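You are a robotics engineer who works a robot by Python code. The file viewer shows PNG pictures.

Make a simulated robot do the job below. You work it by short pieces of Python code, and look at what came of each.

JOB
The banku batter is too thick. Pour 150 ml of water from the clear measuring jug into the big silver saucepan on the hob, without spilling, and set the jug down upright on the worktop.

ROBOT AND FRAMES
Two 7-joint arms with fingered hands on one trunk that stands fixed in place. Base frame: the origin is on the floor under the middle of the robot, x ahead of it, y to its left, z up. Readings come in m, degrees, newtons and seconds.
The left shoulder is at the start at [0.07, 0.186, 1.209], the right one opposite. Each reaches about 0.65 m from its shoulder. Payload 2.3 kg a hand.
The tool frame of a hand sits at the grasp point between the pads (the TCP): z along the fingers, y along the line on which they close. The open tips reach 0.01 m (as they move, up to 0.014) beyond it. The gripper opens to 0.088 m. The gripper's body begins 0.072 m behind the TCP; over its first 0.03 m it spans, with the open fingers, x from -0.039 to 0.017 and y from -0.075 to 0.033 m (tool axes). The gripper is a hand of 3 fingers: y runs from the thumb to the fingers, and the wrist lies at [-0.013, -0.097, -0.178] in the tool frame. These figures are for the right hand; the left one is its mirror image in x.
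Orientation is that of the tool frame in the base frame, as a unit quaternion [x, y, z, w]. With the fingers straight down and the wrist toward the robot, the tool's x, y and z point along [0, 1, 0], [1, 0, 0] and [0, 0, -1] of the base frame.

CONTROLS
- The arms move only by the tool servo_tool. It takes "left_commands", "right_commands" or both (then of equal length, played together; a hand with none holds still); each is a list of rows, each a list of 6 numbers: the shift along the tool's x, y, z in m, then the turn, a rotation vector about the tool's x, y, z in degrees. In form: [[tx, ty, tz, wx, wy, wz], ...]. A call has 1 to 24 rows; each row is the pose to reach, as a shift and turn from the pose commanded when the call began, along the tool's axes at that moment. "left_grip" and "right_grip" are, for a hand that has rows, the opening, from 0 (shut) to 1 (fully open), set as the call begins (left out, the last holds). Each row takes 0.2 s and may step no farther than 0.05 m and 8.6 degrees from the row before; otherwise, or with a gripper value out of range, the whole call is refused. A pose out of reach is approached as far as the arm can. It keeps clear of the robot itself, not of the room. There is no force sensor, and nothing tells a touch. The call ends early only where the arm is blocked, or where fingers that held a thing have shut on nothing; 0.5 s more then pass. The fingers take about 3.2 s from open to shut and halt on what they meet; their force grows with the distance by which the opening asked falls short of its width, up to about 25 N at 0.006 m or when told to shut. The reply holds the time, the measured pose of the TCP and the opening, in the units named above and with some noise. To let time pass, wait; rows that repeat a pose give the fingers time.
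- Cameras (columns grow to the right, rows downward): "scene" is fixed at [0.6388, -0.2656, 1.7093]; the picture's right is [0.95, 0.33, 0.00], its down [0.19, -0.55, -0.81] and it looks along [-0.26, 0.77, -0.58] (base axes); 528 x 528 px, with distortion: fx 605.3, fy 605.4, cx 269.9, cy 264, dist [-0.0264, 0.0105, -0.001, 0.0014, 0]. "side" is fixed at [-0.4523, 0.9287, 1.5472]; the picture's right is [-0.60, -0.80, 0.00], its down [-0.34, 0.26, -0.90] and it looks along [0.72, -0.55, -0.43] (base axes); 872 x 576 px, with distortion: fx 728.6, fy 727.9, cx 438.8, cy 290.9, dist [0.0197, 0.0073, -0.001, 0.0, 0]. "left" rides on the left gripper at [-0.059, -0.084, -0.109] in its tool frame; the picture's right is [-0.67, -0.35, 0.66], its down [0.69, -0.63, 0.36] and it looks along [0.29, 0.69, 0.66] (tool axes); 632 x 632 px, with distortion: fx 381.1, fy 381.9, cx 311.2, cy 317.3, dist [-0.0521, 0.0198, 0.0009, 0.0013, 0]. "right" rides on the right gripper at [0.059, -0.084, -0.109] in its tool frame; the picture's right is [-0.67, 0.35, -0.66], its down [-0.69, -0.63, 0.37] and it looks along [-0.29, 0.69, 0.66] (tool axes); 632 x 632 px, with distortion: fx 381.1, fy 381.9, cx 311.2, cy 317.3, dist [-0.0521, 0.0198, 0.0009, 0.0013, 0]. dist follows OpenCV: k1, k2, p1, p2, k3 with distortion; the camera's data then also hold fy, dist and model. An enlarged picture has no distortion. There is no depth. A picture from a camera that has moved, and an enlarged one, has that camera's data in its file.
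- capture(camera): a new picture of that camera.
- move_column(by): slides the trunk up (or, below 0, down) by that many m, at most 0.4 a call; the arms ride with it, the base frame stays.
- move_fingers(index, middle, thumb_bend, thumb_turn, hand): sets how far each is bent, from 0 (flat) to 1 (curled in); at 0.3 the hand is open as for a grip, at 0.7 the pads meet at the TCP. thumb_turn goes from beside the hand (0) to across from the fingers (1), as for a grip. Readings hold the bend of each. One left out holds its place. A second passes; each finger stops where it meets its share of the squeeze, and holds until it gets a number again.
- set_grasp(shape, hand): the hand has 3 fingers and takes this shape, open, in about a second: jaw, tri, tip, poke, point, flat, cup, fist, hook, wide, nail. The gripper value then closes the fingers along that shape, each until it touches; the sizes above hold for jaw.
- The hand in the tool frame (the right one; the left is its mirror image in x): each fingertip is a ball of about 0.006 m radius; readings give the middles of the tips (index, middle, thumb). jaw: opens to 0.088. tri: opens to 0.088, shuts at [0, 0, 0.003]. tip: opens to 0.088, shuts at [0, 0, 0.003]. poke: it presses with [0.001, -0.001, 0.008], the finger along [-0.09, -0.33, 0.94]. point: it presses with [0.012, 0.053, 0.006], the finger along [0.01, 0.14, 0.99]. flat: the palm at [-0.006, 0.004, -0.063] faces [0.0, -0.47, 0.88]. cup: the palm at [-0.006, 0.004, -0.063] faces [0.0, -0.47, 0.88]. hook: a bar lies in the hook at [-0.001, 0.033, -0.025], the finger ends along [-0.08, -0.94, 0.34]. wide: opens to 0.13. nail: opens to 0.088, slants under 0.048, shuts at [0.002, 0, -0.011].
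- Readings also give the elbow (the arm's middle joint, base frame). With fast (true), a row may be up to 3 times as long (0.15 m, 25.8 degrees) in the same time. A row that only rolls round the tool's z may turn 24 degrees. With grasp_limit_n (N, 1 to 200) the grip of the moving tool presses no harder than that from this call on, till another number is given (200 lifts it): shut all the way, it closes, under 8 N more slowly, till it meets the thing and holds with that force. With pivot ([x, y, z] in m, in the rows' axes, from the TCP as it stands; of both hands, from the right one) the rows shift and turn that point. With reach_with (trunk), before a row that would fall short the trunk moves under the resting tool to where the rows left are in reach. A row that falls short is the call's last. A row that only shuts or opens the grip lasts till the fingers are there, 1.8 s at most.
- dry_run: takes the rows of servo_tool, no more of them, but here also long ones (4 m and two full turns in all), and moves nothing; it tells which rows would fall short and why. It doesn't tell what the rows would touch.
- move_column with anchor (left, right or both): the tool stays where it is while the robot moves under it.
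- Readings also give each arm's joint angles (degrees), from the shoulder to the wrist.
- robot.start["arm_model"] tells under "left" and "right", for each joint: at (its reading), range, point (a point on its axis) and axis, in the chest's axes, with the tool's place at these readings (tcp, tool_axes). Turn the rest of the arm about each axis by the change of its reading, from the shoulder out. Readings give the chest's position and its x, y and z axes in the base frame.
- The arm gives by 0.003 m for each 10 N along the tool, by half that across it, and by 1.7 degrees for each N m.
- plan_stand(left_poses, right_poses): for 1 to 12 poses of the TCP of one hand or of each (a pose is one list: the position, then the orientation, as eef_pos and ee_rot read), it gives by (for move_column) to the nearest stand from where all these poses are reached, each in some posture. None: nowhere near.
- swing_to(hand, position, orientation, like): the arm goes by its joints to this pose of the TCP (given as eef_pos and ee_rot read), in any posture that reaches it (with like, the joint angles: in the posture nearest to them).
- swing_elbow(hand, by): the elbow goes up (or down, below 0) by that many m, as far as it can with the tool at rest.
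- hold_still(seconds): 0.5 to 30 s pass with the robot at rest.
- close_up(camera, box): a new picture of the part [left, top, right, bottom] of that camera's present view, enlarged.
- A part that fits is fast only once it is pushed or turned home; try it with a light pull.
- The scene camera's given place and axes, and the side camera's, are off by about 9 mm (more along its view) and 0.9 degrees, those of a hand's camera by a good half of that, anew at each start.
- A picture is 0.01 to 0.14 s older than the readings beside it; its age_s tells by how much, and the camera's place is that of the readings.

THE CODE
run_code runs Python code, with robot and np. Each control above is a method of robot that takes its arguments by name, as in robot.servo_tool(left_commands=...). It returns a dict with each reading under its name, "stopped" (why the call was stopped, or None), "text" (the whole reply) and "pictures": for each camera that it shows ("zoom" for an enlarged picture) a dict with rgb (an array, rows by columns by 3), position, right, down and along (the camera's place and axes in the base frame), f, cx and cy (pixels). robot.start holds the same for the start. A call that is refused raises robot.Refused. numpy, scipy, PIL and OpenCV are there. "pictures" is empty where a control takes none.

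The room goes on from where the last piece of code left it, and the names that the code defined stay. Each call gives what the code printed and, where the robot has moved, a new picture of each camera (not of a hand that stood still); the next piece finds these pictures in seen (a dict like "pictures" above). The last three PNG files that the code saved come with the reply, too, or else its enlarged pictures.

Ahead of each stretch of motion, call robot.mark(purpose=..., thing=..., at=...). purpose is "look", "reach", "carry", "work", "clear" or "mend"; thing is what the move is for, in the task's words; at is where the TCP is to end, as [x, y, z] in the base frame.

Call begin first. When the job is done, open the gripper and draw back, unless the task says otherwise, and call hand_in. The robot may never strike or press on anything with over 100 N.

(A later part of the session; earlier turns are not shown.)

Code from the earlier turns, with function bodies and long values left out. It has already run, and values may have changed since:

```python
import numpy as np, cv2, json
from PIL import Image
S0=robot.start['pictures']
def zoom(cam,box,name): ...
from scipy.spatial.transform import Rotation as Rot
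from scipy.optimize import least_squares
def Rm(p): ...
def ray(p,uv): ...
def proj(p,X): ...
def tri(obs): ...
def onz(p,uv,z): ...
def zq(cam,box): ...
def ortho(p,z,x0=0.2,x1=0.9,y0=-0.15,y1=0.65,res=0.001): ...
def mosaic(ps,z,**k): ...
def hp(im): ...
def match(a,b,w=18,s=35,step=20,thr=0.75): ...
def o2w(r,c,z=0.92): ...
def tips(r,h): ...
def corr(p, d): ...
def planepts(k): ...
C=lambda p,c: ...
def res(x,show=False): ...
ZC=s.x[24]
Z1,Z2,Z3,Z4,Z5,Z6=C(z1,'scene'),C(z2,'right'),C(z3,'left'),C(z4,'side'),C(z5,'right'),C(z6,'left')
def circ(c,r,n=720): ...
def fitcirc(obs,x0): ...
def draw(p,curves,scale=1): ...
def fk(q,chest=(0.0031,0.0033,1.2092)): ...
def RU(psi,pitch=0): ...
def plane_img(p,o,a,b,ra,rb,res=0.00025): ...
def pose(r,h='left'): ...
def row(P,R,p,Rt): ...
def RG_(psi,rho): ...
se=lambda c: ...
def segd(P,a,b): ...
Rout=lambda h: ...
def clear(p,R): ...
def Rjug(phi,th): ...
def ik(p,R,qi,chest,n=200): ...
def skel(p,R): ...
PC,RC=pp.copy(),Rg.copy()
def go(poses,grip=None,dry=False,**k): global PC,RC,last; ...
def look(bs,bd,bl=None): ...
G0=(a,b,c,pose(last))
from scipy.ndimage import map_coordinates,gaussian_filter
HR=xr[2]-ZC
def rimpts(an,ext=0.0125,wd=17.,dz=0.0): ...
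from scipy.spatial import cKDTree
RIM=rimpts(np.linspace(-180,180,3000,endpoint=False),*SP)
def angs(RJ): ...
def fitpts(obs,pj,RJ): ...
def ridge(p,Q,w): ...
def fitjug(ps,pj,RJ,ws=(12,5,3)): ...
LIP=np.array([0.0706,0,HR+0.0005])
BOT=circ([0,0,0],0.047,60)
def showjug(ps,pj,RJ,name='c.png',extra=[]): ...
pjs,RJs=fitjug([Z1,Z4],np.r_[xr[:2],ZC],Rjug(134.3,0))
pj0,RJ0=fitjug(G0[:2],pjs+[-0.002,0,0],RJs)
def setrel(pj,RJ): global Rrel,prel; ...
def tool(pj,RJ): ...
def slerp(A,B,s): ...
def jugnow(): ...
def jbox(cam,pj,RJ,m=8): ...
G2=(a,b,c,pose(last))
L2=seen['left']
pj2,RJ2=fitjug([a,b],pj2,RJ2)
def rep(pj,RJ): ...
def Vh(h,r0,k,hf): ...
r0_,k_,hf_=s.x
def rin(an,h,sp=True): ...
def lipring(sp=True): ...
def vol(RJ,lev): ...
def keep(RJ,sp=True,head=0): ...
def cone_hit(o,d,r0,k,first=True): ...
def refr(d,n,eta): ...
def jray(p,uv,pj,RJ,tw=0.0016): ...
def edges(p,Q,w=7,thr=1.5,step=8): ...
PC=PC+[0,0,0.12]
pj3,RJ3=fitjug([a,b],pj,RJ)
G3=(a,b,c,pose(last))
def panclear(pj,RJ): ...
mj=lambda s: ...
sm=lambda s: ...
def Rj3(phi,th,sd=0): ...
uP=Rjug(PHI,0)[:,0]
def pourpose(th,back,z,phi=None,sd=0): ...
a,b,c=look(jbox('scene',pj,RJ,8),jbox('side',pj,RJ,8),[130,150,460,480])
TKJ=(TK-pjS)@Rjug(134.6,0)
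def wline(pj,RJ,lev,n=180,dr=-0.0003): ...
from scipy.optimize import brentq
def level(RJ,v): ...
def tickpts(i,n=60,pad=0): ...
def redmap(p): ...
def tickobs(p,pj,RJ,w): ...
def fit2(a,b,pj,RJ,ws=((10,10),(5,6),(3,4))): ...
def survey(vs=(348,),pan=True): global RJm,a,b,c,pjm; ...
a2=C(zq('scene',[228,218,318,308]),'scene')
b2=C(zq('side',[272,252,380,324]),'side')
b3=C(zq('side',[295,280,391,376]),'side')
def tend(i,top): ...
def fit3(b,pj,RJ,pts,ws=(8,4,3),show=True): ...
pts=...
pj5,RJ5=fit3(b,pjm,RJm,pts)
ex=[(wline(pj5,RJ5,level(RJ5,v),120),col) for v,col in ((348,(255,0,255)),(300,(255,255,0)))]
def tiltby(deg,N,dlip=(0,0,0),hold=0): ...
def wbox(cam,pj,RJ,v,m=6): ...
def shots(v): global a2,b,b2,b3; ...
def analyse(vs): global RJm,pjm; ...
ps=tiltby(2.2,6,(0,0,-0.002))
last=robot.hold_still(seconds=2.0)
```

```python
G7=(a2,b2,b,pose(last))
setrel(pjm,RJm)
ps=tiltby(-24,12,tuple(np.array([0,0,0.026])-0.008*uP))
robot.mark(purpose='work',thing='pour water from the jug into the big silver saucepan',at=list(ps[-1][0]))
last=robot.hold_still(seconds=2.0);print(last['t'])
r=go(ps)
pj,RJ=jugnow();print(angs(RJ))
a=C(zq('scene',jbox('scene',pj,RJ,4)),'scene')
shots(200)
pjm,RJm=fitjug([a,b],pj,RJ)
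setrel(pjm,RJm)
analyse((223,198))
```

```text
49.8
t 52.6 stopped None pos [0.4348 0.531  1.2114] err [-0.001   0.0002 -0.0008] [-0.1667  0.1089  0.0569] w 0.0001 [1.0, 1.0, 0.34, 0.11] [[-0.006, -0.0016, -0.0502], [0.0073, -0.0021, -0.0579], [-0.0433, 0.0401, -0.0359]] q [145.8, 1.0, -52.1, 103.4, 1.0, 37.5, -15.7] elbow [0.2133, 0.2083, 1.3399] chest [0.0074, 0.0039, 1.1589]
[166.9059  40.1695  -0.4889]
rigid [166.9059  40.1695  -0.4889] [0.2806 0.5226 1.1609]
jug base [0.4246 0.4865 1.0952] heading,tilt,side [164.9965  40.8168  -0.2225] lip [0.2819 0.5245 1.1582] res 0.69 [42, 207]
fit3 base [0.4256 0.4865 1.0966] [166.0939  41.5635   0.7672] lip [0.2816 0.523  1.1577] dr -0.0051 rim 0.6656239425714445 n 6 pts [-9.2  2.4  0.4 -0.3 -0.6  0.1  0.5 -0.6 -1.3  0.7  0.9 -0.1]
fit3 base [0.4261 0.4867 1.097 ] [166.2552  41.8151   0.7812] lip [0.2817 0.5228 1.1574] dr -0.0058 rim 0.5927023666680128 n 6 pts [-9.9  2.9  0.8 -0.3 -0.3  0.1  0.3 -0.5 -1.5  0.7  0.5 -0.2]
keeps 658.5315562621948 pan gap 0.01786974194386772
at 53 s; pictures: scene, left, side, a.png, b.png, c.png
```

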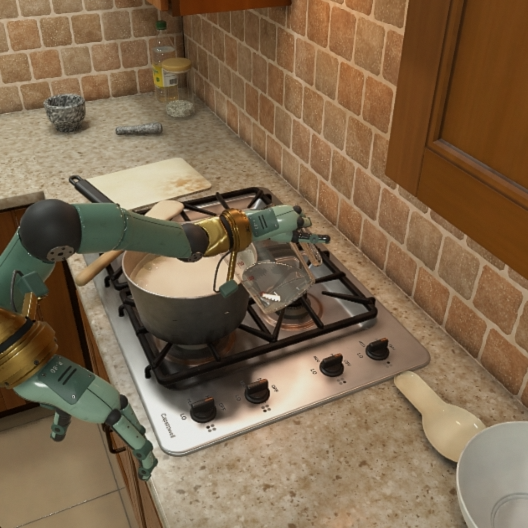

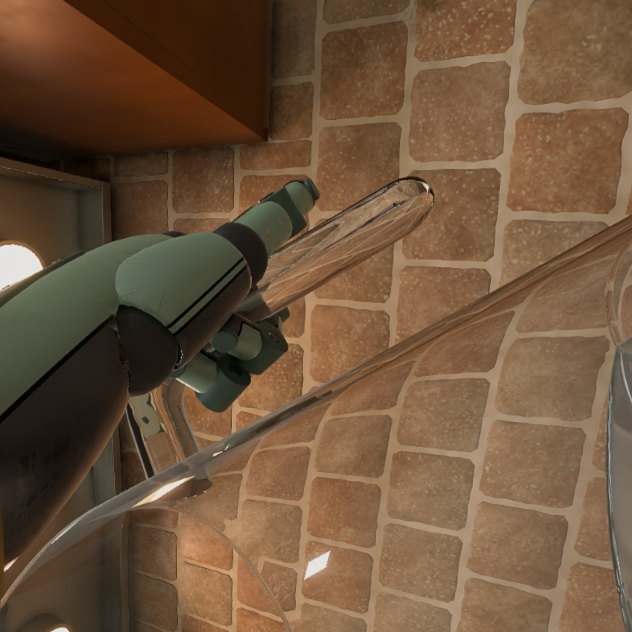

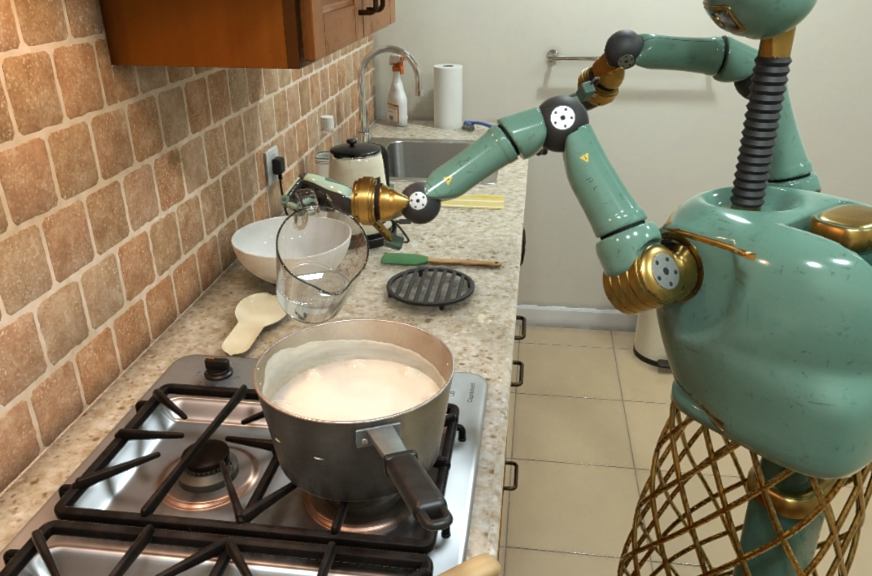

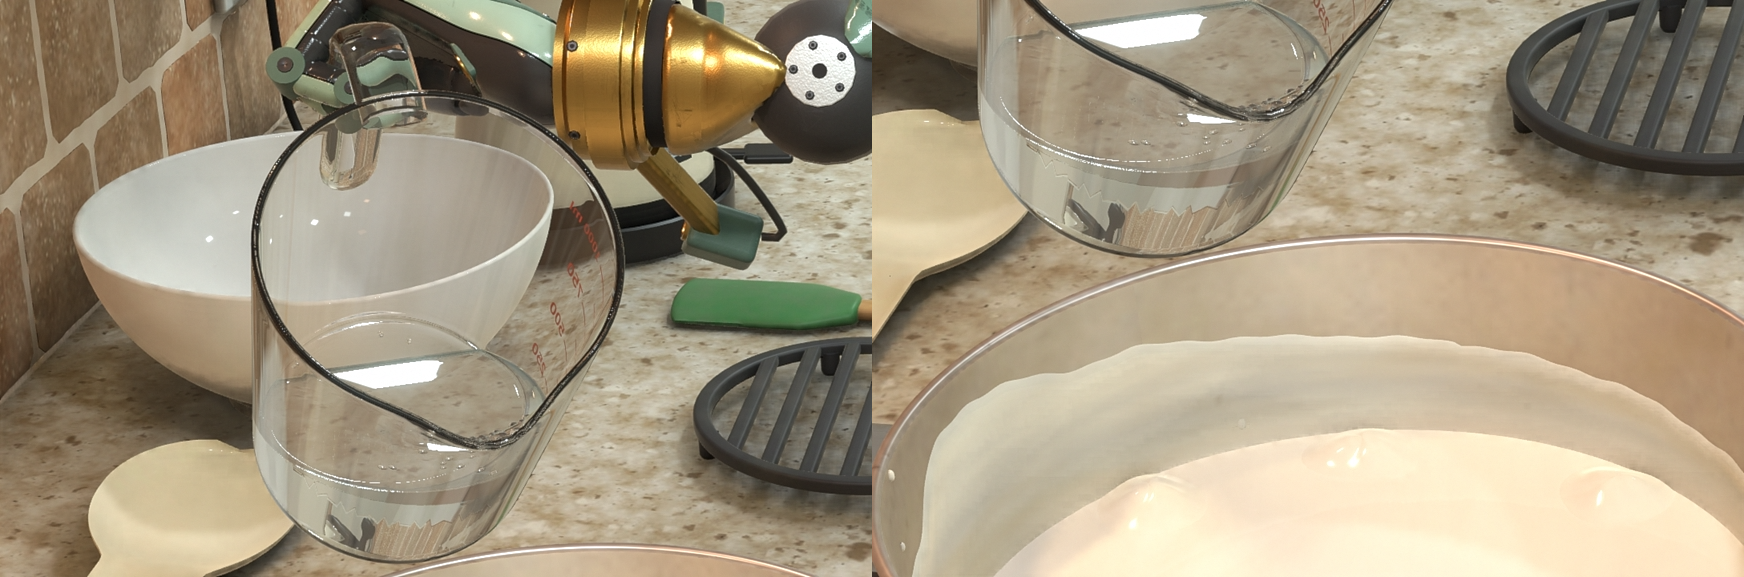

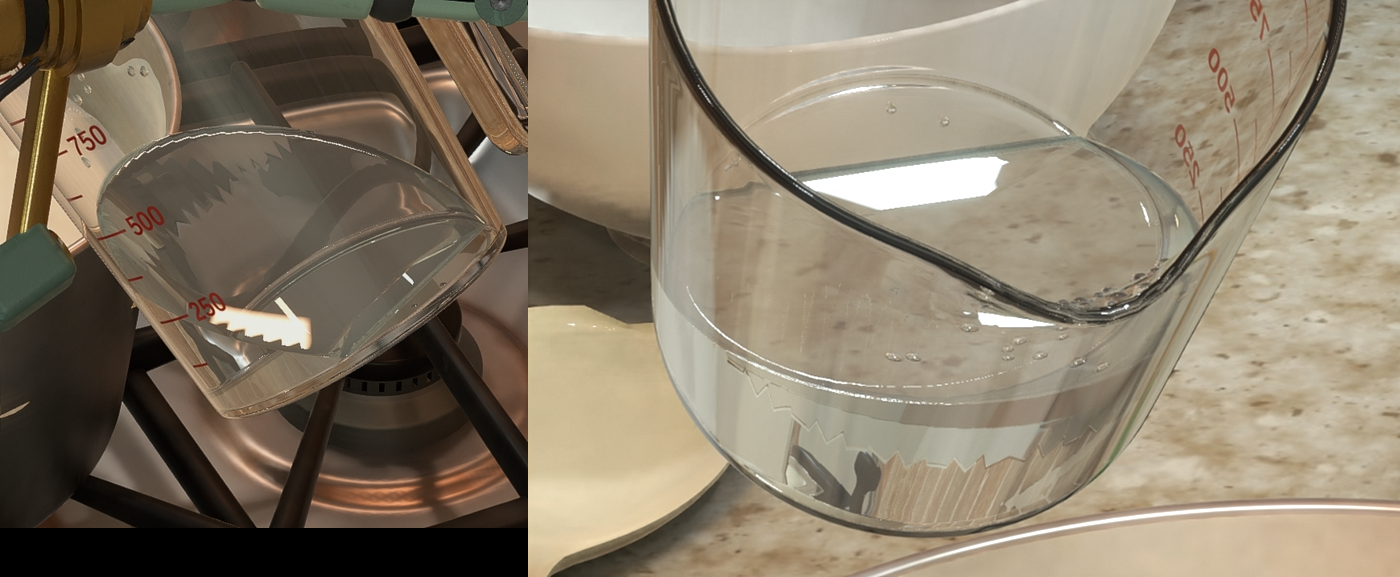

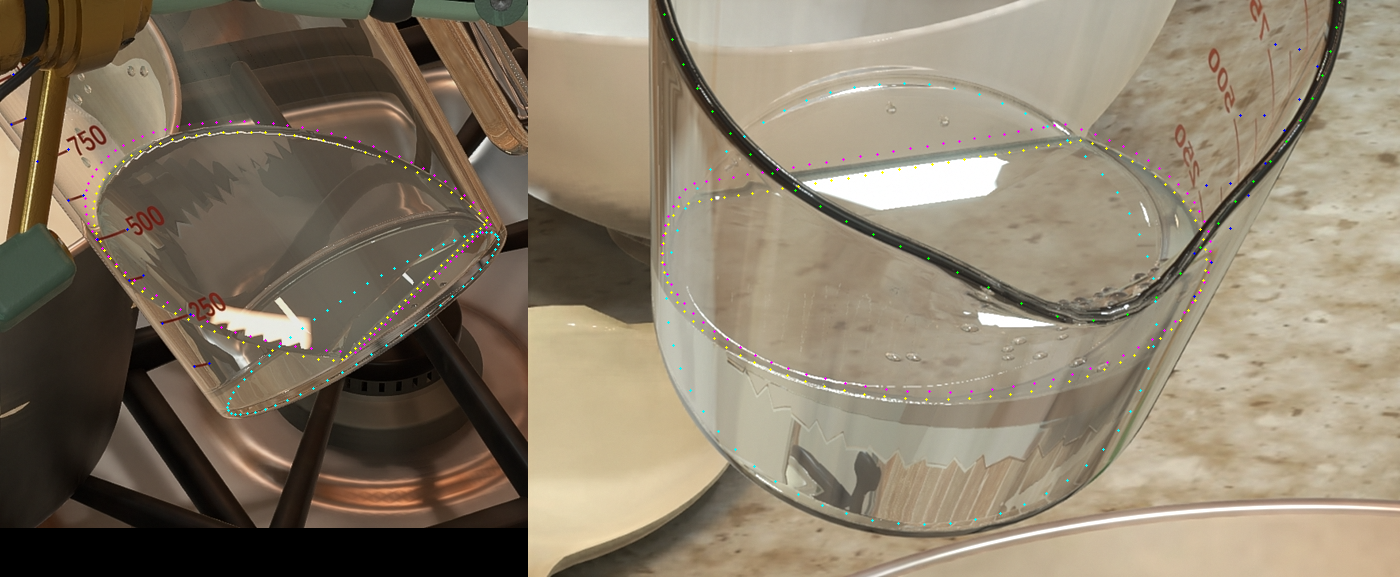

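```python
a=C(zq('scene',jbox('scene',pjm,RJm,4)),'scene');shots(200)
pj8,RJ8=fitjug([a,b],pjm,RJm)
showjug([a2,b2],pj8,RJ8,name='c.png',extra=[(wline(pj8,RJ8,level(RJ8,v),90),col) for v,col in ((223,(255,0,255)),(198,(255,255,0)))])
setrel(pj8,RJ8);rep(pj8,RJ8);off=PC-pose(last)[0];A0=angs(RJ8)
DEST=np.array([0.588,0.308,ZC]);PHD=135
lip0=pj8+RJ8@LIP;lip1=DEST+[0,0,0.03]+Rjug(PHD,0)@LIP
back=[];q=np.array(last['left_joint angles']);chx=np.array(last['chest position'])
for i in range(1,25):
    s_=sm(i/24);t_=sm(i/24/0.7);d_=sm((i/24-0.45)/0.55)
    RJ=Rj3(A0[0]+(PHD-A0[0])*s_,A0[1]*(1-t_)-1.0*t_,A0[2]*(1-s_));lip=lip0+(lip1-lip0)*np.array([s_,s_,d_])+[0,0,0.015*t_*(1-d_)];pj=lip-RJ@LIP
    p,R=tool(pj,RJ);back.append((p+off*(1-s_),R))
    if i%2==0:
        q,e=ik(p,R,q,chx);print(i,pj,np.round(panclear(pj,RJ),3),round((BOT@RJ.T+pj)[:,2].min(),3),q.round(0),round(e,4),fk(q,chx)[2][3])
print(go(back,dry=True))
print(go(back[1::2]+[tool(DEST,Rjug(PHD,0))],dry=True))
```

```text
rigid [164.9965  40.8168  -0.2225] [0.2819 0.5245 1.1582]
jug base [0.4249 0.4865 1.0953] heading,tilt,side [165.1899  40.9287  -0.092 ] lip [0.2819 0.5242 1.158 ] res 0.64 [41, 204]
lowest 0.14694930182157162 flange gap -0.0001209505531662089 cam 0.05150237609301486 [-0.0249  0.1031  0.0747] 
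handle in tool [array([-0.0352,  0.0065, -0.0394]), array([-0.0073,  0.0059, -0.0502]), array([ 0.0067,  0.0055, -0.0556])] u,w in tool [ 0.082  -0.9589  0.2716] [ 0.9328 -0.0222 -0.3598]
2 [0.4277 0.4823 1.0917] [0.019 0.1  ] 1.062 [144.   1. -51. 102.   1.  36. -16.] 0.0 [0.2189 0.2079 1.3356]
4 [0.4352 0.4708 1.0824] [0.026 0.109] 1.055 [141.  -2. -50. 101.   2.  33. -18.] 0.0 [0.2281 0.1981 1.3286]
6 [0.4457 0.4545 1.0698] [0.04  0.123] 1.047 [137.  -5. -49.  98.   2.  29. -19.] 0.0 [0.2398 0.1843 1.3174]
8 [0.4577 0.4356 1.0566] [0.061 0.144] 1.039 [133.  -9. -48.  93.   2.  24. -22.] 0.0 [0.2515 0.1693 1.3031]
10 [0.4712 0.4161 1.0449] [0.087 0.168] 1.033 [128. -12. -47.  88.   2.  17. -24.] 0.0 [0.2617 0.156  1.2871]
12 [0.4867 0.3971 1.0342] [0.117 0.193] 1.028 [123. -15. -46.  81.   1.  11. -26.] 0.0 [0.2705 0.1461 1.2699]
14 [0.5049 0.3785 1.0185] [0.147 0.218] 1.017 [118. -16. -47.  73.   1.   7. -27.] 0.0 [0.2798 0.1395 1.2483]
16 [0.5265 0.3595 1.    ] [0.174 0.245] 0.999 [111. -17. -49.  64.   2.   3. -27.] 0.0 [0.2882 0.1369 1.2238]
18 [0.55   0.3399 0.9815] [0.2  0.27] 0.981 [104. -17. -52.  53.   4.  -1. -25.] 0.0 [0.2948 0.1394 1.1988]
20 [0.5691 0.324  0.9642] [0.223 0.29 ] 0.963 [ 97. -15. -56.  41.   6.  -5. -23.] 0.0 [0.2996 0.1478 1.1738]
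22 [0.5817 0.3136 0.9514] [0.239 0.304] 0.951 [ 91. -11. -61.  29.   7. -11. -19.] 0.0 [0.3021 0.1628 1.1523]
24 [0.5862 0.3098 0.9464] [0.245 0.309] 0.946 [ 88.  -8. -63.  19.   7. -15. -17.] 0.0 [0.3026 0.1769 1.1407]
every row is in reach
left fingertips at the last pose, as now bent (base frame): [[0.648, 0.246, 1.046], [0.648, 0.245, 1.061], [0.683, 0.227, 1.004]]
left hand would fall short: row 13 (row 13: the arm is stretched; short by 0.018 m and 1.0 degrees; the last pose is in reach with the trunk moved by -0.05 m; with reach_with the robot looks for a place from which the rows are in reach)
left fingertips at the last pose, as now bent (base frame): [[0.648, 0.246, 1.019], [0.648, 0.244, 1.034], [0.684, 0.226, 0.977]]
at 53 s; pictures: scene, side, c.png
```

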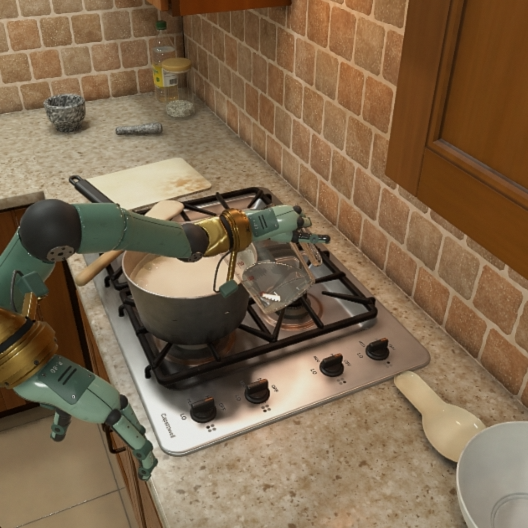

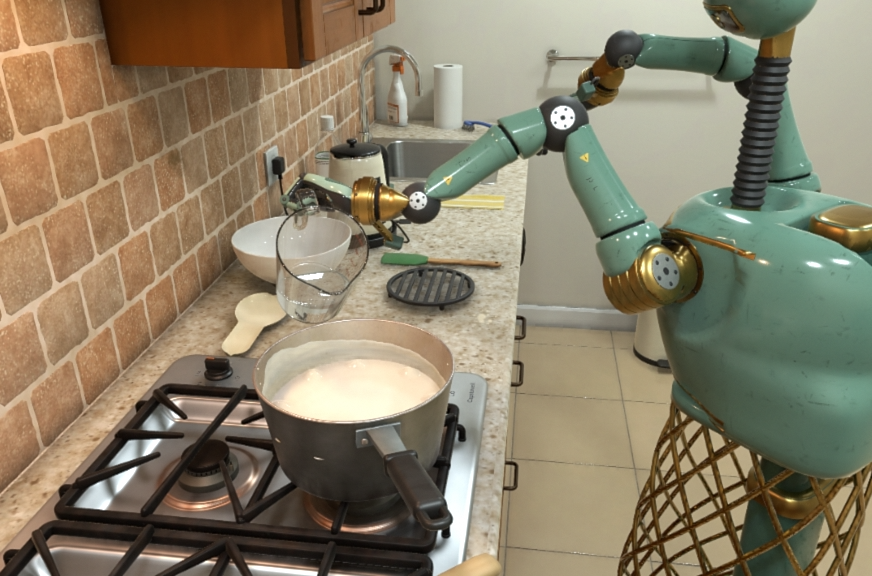

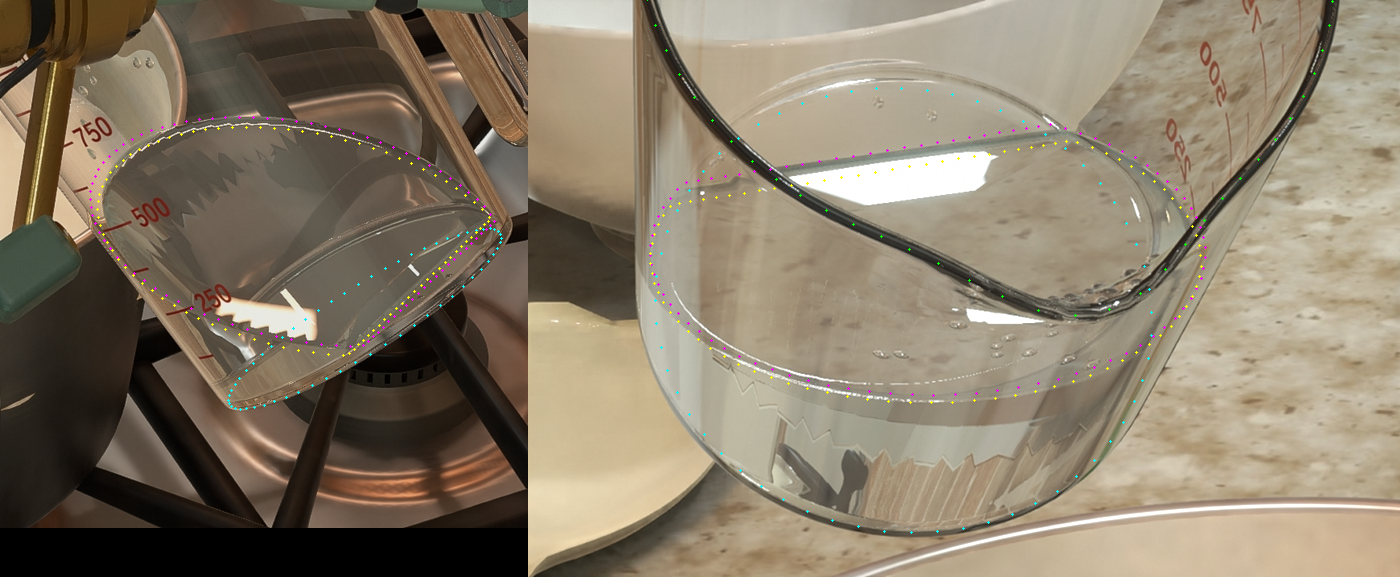

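```python
DEST=np.array([0.582,0.309,ZC]);PHD=133
lip1=DEST+[0,0,0.095]+Rjug(PHD,0)@LIP
back=[];cl=[]
for i in range(1,25):
    s_=sm(i/24);t_=sm(i/24/0.8)
    RJ=Rj3(A0[0]+(PHD-A0[0])*s_,A0[1]*(1-t_)-1.0*t_,A0[2]*(1-s_));lip=lip0+(lip1-lip0)*s_;pj=lip-RJ@LIP
    p,R=tool(pj,RJ);back.append((p+off*(1-s_),R));cl.append((panclear(pj,RJ)[0],(BOT@RJ.T+pj)[:,2].min()))
print(np.min(cl,0));assert np.min(cl,0)[0]>0.014
tx=go(back,dry=True);print(tx);assert 'every row' in tx
robot.mark(purpose='carry',thing='clear measuring jug back to the worktop',at=list(tool(DEST,Rjug(PHD,0))[0]))
r=go(back)
assert r['stopped'] is None and np.linalg.norm(pose(r)[0]-PC)<0.006
r=robot.move_column(by=-0.07);last=r;PC=PC+[0,0,-0.07];print(r['stopped'],pose(r)[0]-PC,r['left_joint angles'])
pj,RJ=jugnow();print(pj,angs(RJ))
a,b,c=look(jbox('scene',pj,RJ,8),jbox('side',pj,RJ,8),[130,150,460,480])
pj9,RJ9=fitjug([a,b],pj,RJ);rep(pj9,RJ9);showjug([a,b],pj9,RJ9,extra=[(wline(pj9,RJ9,level(RJ9,198),60),(255,255,0))])
```

```text
[0.0174 1.0105]
every row is in reach
left fingertips at the last pose, as now bent (base frame): [[0.64, 0.245, 1.111], [0.639, 0.244, 1.126], [0.674, 0.225, 1.069]]
t 57.9 stopped None pos [0.6695 0.2863 1.098 ] err [ 0.0038 -0.     -0.0009] [-0.2548  0.0516  0.273 ] w 0.0001 [1.0, 1.0, 0.34, 0.11] [[-0.0064, -0.0015, -0.0512], [0.0073, -0.0021, -0.0579], [-0.0442, 0.0411, -0.0364]] q [107.4, -12.0, -41.0, 40.4, -4.7, -7.7, -28.8] elbow [0.2919, 0.1529, 1.2099] chest [0.008, 0.0026, 1.1597]
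None [0.0018 0.0009 0.    ] [107.2, -12.2, -41.9, 40.3, -1.6, -7.6, -31.1]
[0.5819 0.3109 0.9414] [133.2727  -0.8493   0.2118]
jug base [0.5844 0.3096 0.9392] heading,tilt,side [133.6004   0.792   -0.5771] lip [0.5333 0.3612 1.0824] res 0.54 [198, 175]
lowest 0.02081923130092811 flange gap -0.0003193270880046742 cam 0.05107595246996857 [-0.0237  0.1031  0.0776] 
handle in tool [array([-0.0346,  0.0073, -0.0394]), array([-0.0067,  0.0057, -0.0503]), array([ 0.0072,  0.0049, -0.0558])] u,w in tool [ 0.0532 -0.9594  0.2768] [ 0.9298 -0.0535 -0.3642]
at 59 s; pictures: scene, right, left, side, a.png, b.png, c.png
```

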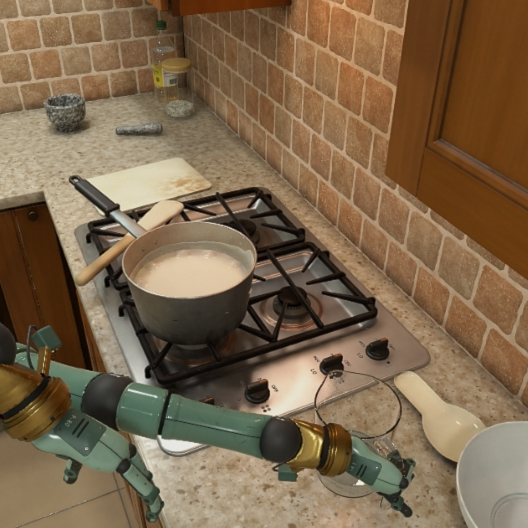

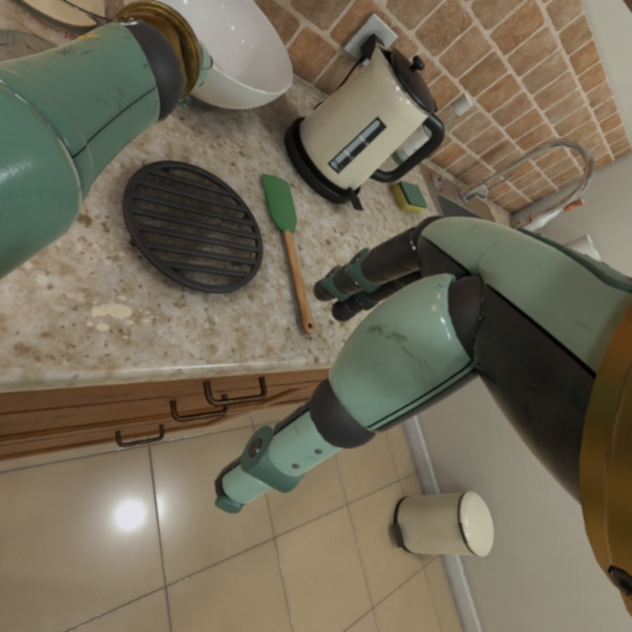

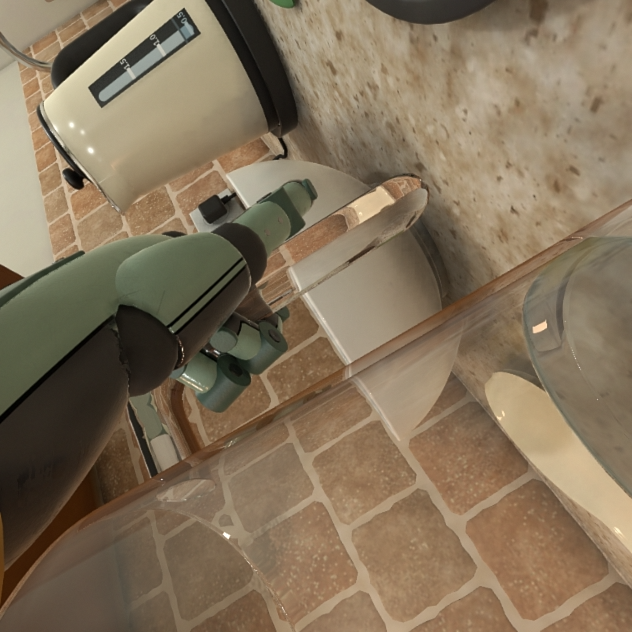

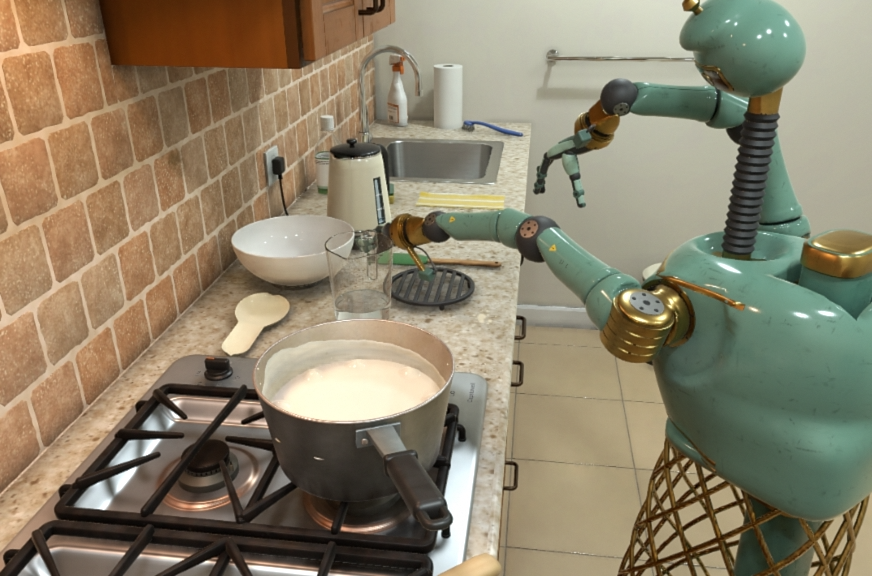

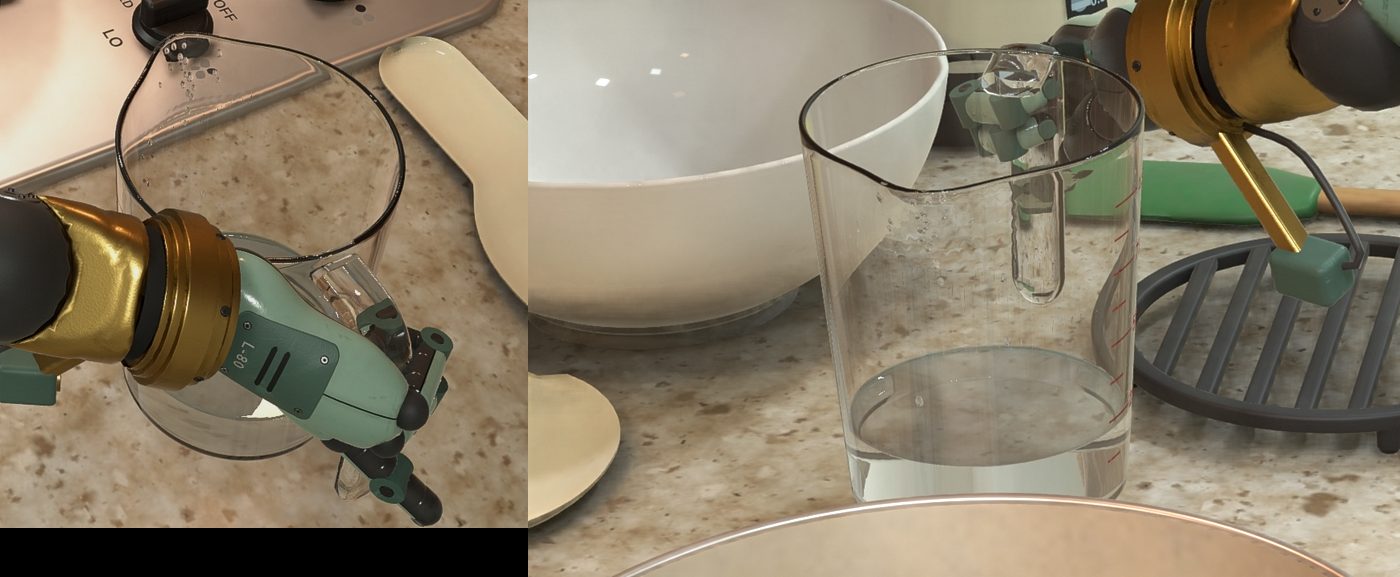

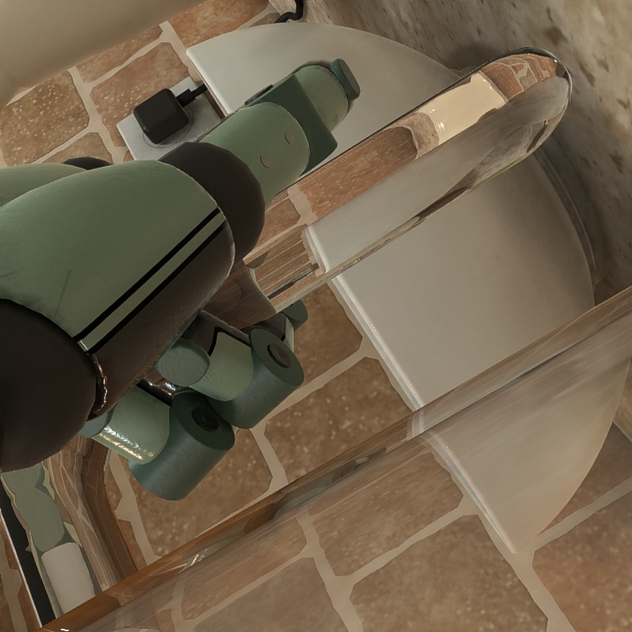

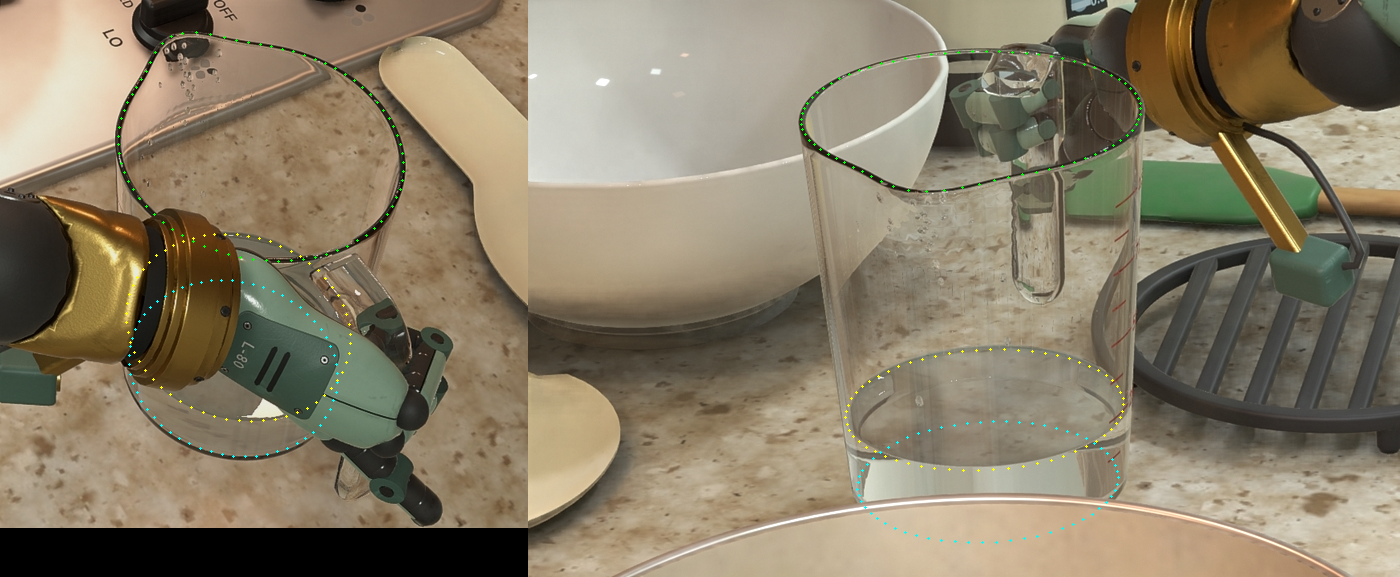

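```python
def wlevel(p,pj,RJ,h0,name=None,w=7):
    E=edges(p,circ(pj+RJ@[0,0,h0],r0_+k_*h0-0.0004),w=w,thr=2.0,step=4);rs=[jray(p,u,pj,RJ) for u in E]
    rs=[(RJ@o,RJ@d) for o,d,_ in rs]
    def f(x):
        c=RJ@[0,0,x[0]];return np.array([np.hypot(*((o+d*(c[2]-o[2])/d[2])[:2]-c[:2]-x[2]*np.array([-d[1],d[0]])))-x[1] for o,d in rs])*1000
    s=least_squares(f,[h0,0.05,0],loss='cauchy',f_scale=0.25,x_scale=.001);print(s.x,len(E),np.median(np.abs(s.fun)),'ml',Vh(s.x[0],r0_,k_,hf_))
    im=p['rgb'].copy()
    for u,e in zip(E,s.fun): cv2.circle(im,(int(round(u[0])),int(round(u[1]))),1,(0,255,0) if abs(e)<0.5 else (255,0,0),-1)
    for u in proj(p,TKJ@RJ.T+pj): cv2.circle(im,(int(round(u[0])),int(round(u[1]))),1,(0,0,255),-1)
    if name: Image.fromarray(im).save(name)
print('before');wlevel(Z4,pjs,RJs,0.048);wlevel(G0[1],pj0,RJ0,0.048);wlevel(G2[1],pj2,RJ2,0.048,'a.png');wlevel(G3[1],pj3,RJ3,0.048)
print('now');wlevel(b,pj9,RJ9,0.0305,'b.png');wlevel(a,pj9,RJ9,0.0305)
b2=C(zq('side',[325,232,400,328]),'side');pj9b,RJ9b=fitjug([a,b2],pj9,RJ9);wlevel(b2,pj9b,RJ9b,0.0305,'c.png')
```

```text
before
[ 0.0481  0.0505 -0.0006] 180 0.18020039493441692 ml 348.78966067030586
[ 0.0479  0.0502 -0.0005] 180 0.1985792886515618 ml 347.8930380822643
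[ 0.0483  0.0502 -0.0014] 175 0.2732758313814948 ml 350.7233797169797
[ 0.0478  0.0516 -0.0001] 177 0.845800568175098 ml 346.9917959541768
now
[ 0.0312  0.0497 -0.0007] 176 0.18554925637103217 ml 213.32228472737708
[0.0308 0.0497 0.0006] 150 0.8013364309673345 ml 209.70012375916406
jug base [0.5843 0.3097 0.9392] heading,tilt,side [133.6915   0.748   -0.5297] lip [0.5332 0.3612 1.0825] res 0.5 [200, 159]
[ 0.0313  0.0497 -0.0006] 178 0.19120466714351095 ml 213.67871571593787
at 59 s; pictures: a.png, b.png, c.png
```

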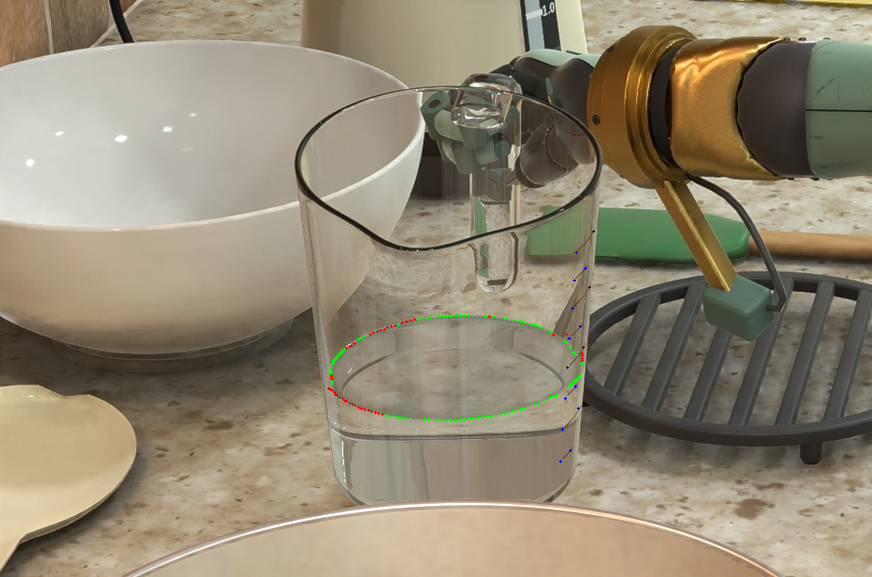

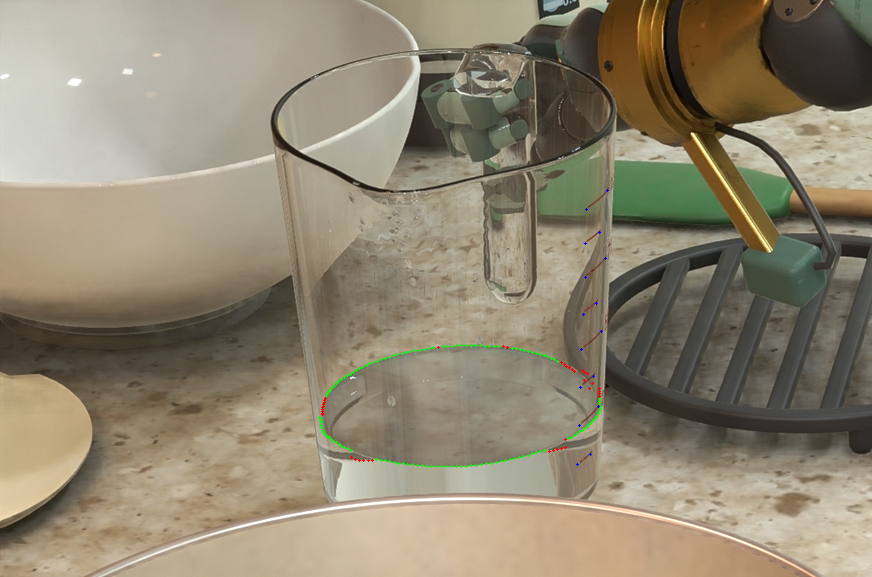

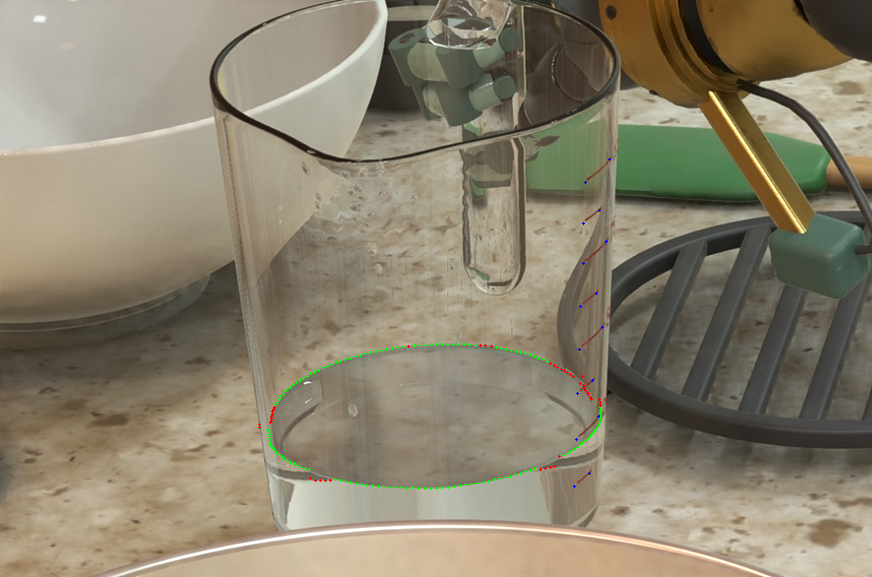

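```python
def tickres(p,pj,RJ):
    m=redmap(p);o=[]
    for i in range(8):
        q=proj(p,tickpts(i)[8:45]@RJ.T+pj);s=np.arange(-5,5.1,0.1)
        if q[:,1].max()>m.shape[0]-6: continue
        v=np.array([map_coordinates(m,[q[:,1]+d,q[:,0]],order=1).mean() for d in s]);w=np.clip(v-0.5*v.max(),0,None)
        sc=np.linalg.norm(proj(p,(tickpts(i)[30]+[0,0,0.001])@RJ.T+pj)-proj(p,tickpts(i)[30]@RJ.T+pj))
        o.append(round(float(-(s*w).sum()/w.sum()/sc),2) if v.max()>0.08 else None)
    return o
print('ticks above model, mm')
for nm,(p,pj,RJ) in dict(start=(Z4,pjs,RJs),g0=(G0[1],pj0,RJ0),g2=(G2[1],pj2,RJ2),now=(b,pj9,RJ9),now2=(b2,pj9b,RJ9b)).items(): print(nm,tickres(p,pj,RJ))
# unrolled wall near the scale, before and now
def unroll(p,pj,RJ):
    A,Hh=np.meshgrid(np.radians(np.arange(-60,90,0.25)),np.arange(0.07,0.01,-0.0001));r=r0_+k_*Hh
    uv=proj(p,np.c_[(r*np.cos(A)).ravel(),(r*np.sin(A)).ravel(),Hh.ravel()]@RJ.T+pj).astype(np.float32)
    im=cv2.remap(p['rgb'],uv[:,0].reshape(A.shape),uv[:,1].reshape(A.shape),cv2.INTER_CUBIC)
    for v in range(125,501,25):
        y=int(round((0.07-brentq(lambda h:Vh(h,r0_,k_,hf_)-v,0,0.1))/0.0001));im[y,::6]=(0,255,255);cv2.putText(im,str(v),(2,y-2),0,0.4,(0,0,255))
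    return im
Image.fromarray(np.hstack([unroll(Z4,pjs,RJs),unroll(b2,pj9b,RJ9b)])).save('a.png')
L9=C(robot.capture(camera='left')['pictures']['left'],'left')
def ov(p,pj,RJ,vs): return draw(p,[(wline(pj,RJ,level(RJ,v),240),col) for v,col in zip(vs,[(255,0,255),(255,255,0)])]+[(circ([0,0,0.0032],0.0483,240)@RJ.T+pj,(0,255,255)),(RIM[::20]@RJ.T+pj,(0,255,0))],2)[300:,564:]
Image.fromarray(np.hstack([ov(C(L2,'left'),pj2,RJ2,(373,348)),ov(L9,pj9b,RJ9b,(223,198))])).save('b.png')
```

```text
ticks above model, mm
start [0.19, 0.2, -0.04, 0.3, 0.18, 0.11, 0.16, None]
g0 [0.01, 0.04, -0.15, 0.19, 0.12, 0.03, 0.14]
g2 [0.0, 0.14, -0.14, 0.25, None, None, None, None]
now [0.25, 0.31, 0.12, 0.45, 0.35, 0.3, 0.35, 0.32]
now2 [0.16, 0.2, 0.02, 0.38, 0.28, 0.26, 0.33, 0.31]
at 59 s; pictures: a.png, b.png
```

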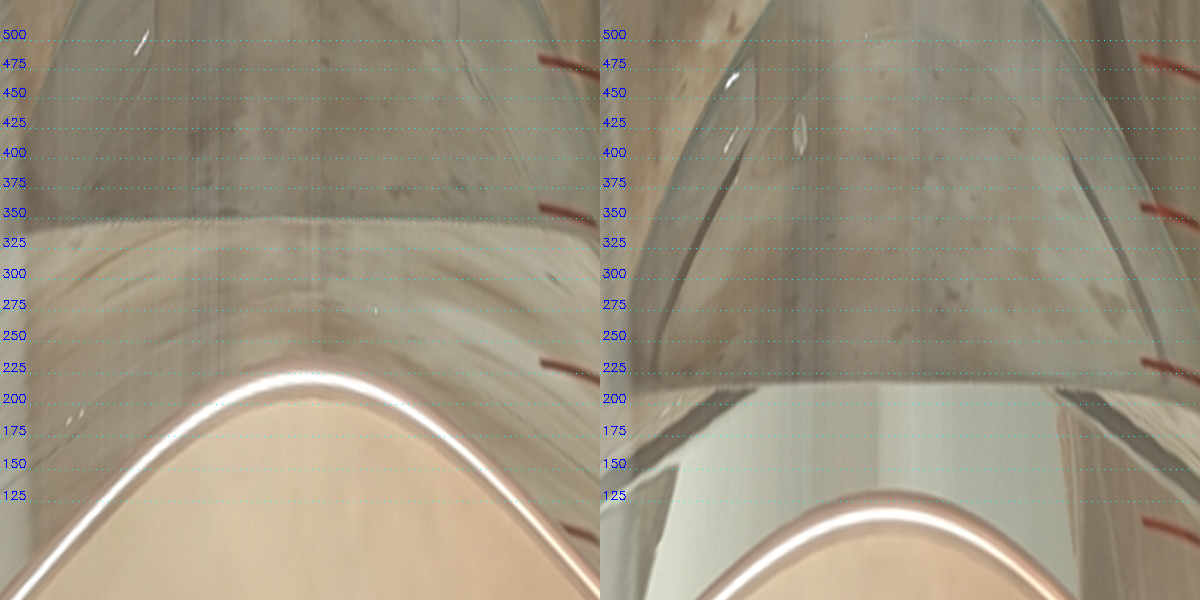

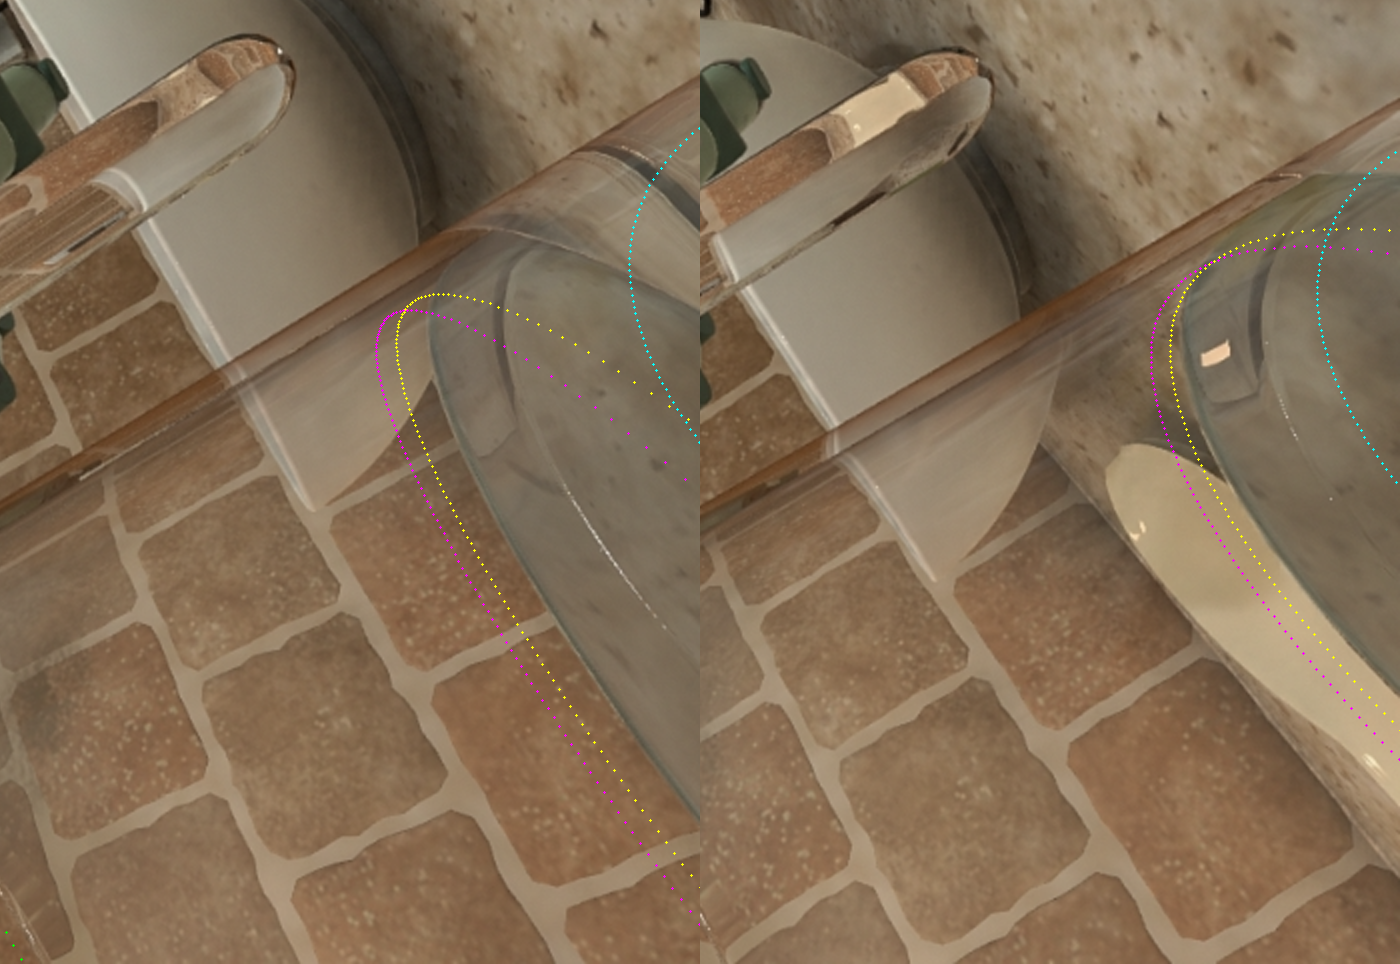

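```python
G9=(a,b,b2,pose(last))
P7,R7=G7[3]
# the jug's pose in the last pouring picture
RJ7=Rj3(167.43,63.93,-0.63);lip7=np.array([0.2737,0.5255,0.0])+[0,0,1.1359];pj7=lip7-RJ7@LIP
v7=Rjug(167.4,0)[:,1]
def hand7(d,dl=(0,0,0)):
    Q=Rot.from_rotvec(np.radians(d)*v7).as_matrix();return lip7+Q@(P7-lip7)+np.array(dl),Q@R7
robot.mark(purpose='mend',thing='clear measuring jug back to the big silver saucepan, to top up the short pour',at=list(back[0][0]))
r=robot.move_column(by=0.07);last=r;PC=PC+[0,0,0.07];print(r['stopped'],pose(r)[0]-PC)
fw=back[-2::-1]+[hand7(-24,np.array([0,0,0.027])-0.008*uP)]
tx=go(fw,dry=True);print(tx);assert 'every row' in tx
r=go(fw)
assert r['stopped'] is None and np.linalg.norm(pose(r)[0]-PC)<0.006
N=16;ps=[]
for i in range(1,N+1):
    s_=sm(i/N)*0.5+0.5*(1-(1-i/N)**2)*min(1,i/3);d=-24+22.8*s_;ps.append(hand7(d,(np.array([0,0,0.027])-0.008*uP)*(-d/24)))
tx=go(ps,dry=True);print(tx);assert 'every row' in tx
robot.mark(purpose='work',thing='pour the last water from the jug into the big silver saucepan',at=list(ps[-1][0]))
r=go(ps)
Rrel=RJ7.T@R7;prel=(P7-pj7)@RJ7
shots(200);analyse((223,198))
```

```text
None [0.0037 0.0009 0.    ]
every row is in reach
left fingertips at the last pose, as now bent (base frame): [[0.425, 0.486, 1.23], [0.415, 0.488, 1.242], [0.484, 0.484, 1.224]]
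t 65.8 stopped None pos [0.4349 0.5326 1.2102] err [-0.0009  0.0002 -0.0027] [-0.104  -0.0583 -0.0957] w 0.0001 [1.0, 1.0, 0.34, 0.11] [[-0.0064, -0.0015, -0.0512], [0.0073, -0.0021, -0.0579], [-0.0444, 0.0393, -0.0357]] q [146.0, 1.4, -52.1, 103.0, 0.9, 37.1, -16.1] elbow [0.2077, 0.2094, 1.3382] chest [0.0063, 0.0035, 1.159]
every row is in reach
left fingertips at the last pose, as now bent (base frame): [[0.381, 0.497, 1.256], [0.367, 0.499, 1.264], [0.437, 0.494, 1.273]]
t 69.4 stopped None pos [0.3993 0.5435 1.24  ] err [ 0.0011  0.0024 -0.001 ] [-0.039  -0.0199 -0.0598] w 0.0001 [1.0, 1.0, 0.34, 0.11] [[-0.0064, -0.0015, -0.0512], [0.0073, -0.0021, -0.0579], [-0.0444, 0.0393, -0.0357]] q [155.0, 7.2, -51.6, 111.5, 3.0, 54.7, -7.5] elbow [0.18, 0.2303, 1.3553] chest [0.006, 0.0037, 1.159]
rigid [167.3573  62.7579  -0.5968] [0.2752 0.5278 1.1362]
fit3 base [0.4325 0.4939 1.1328] [167.8963  62.9024  -0.9517] lip [0.2755 0.5275 1.1357] dr -0.0049 rim 1.3377974515166047 n 11 pts [-0.8  1.3  1.  -0.5  0.7 -0.3  0.8 -1.7  0.6  0.   1.3 -2.5  3.5 -1.2  2.4  0.2  2.3  2.   1.   2.   0.8 -0.2]
fit3 base [0.4325 0.4939 1.1329] [167.9028  62.9234  -0.9717] lip [0.2755 0.5275 1.1357] dr -0.0049 rim 1.390657534620183 n 11 pts [-0.5  0.6  1.1 -0.7  0.9 -0.4  0.9 -1.6  0.4  0.4  1.  -1.9  3.5 -0.9  2.3  0.2  2.3  2.   0.9  1.9  0.7 -0.3]
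keeps 196.61556165415652 pan gap 0.024879519997053682
at 70 s; pictures: scene, right, left, side, a.png, b.png, c.png
```

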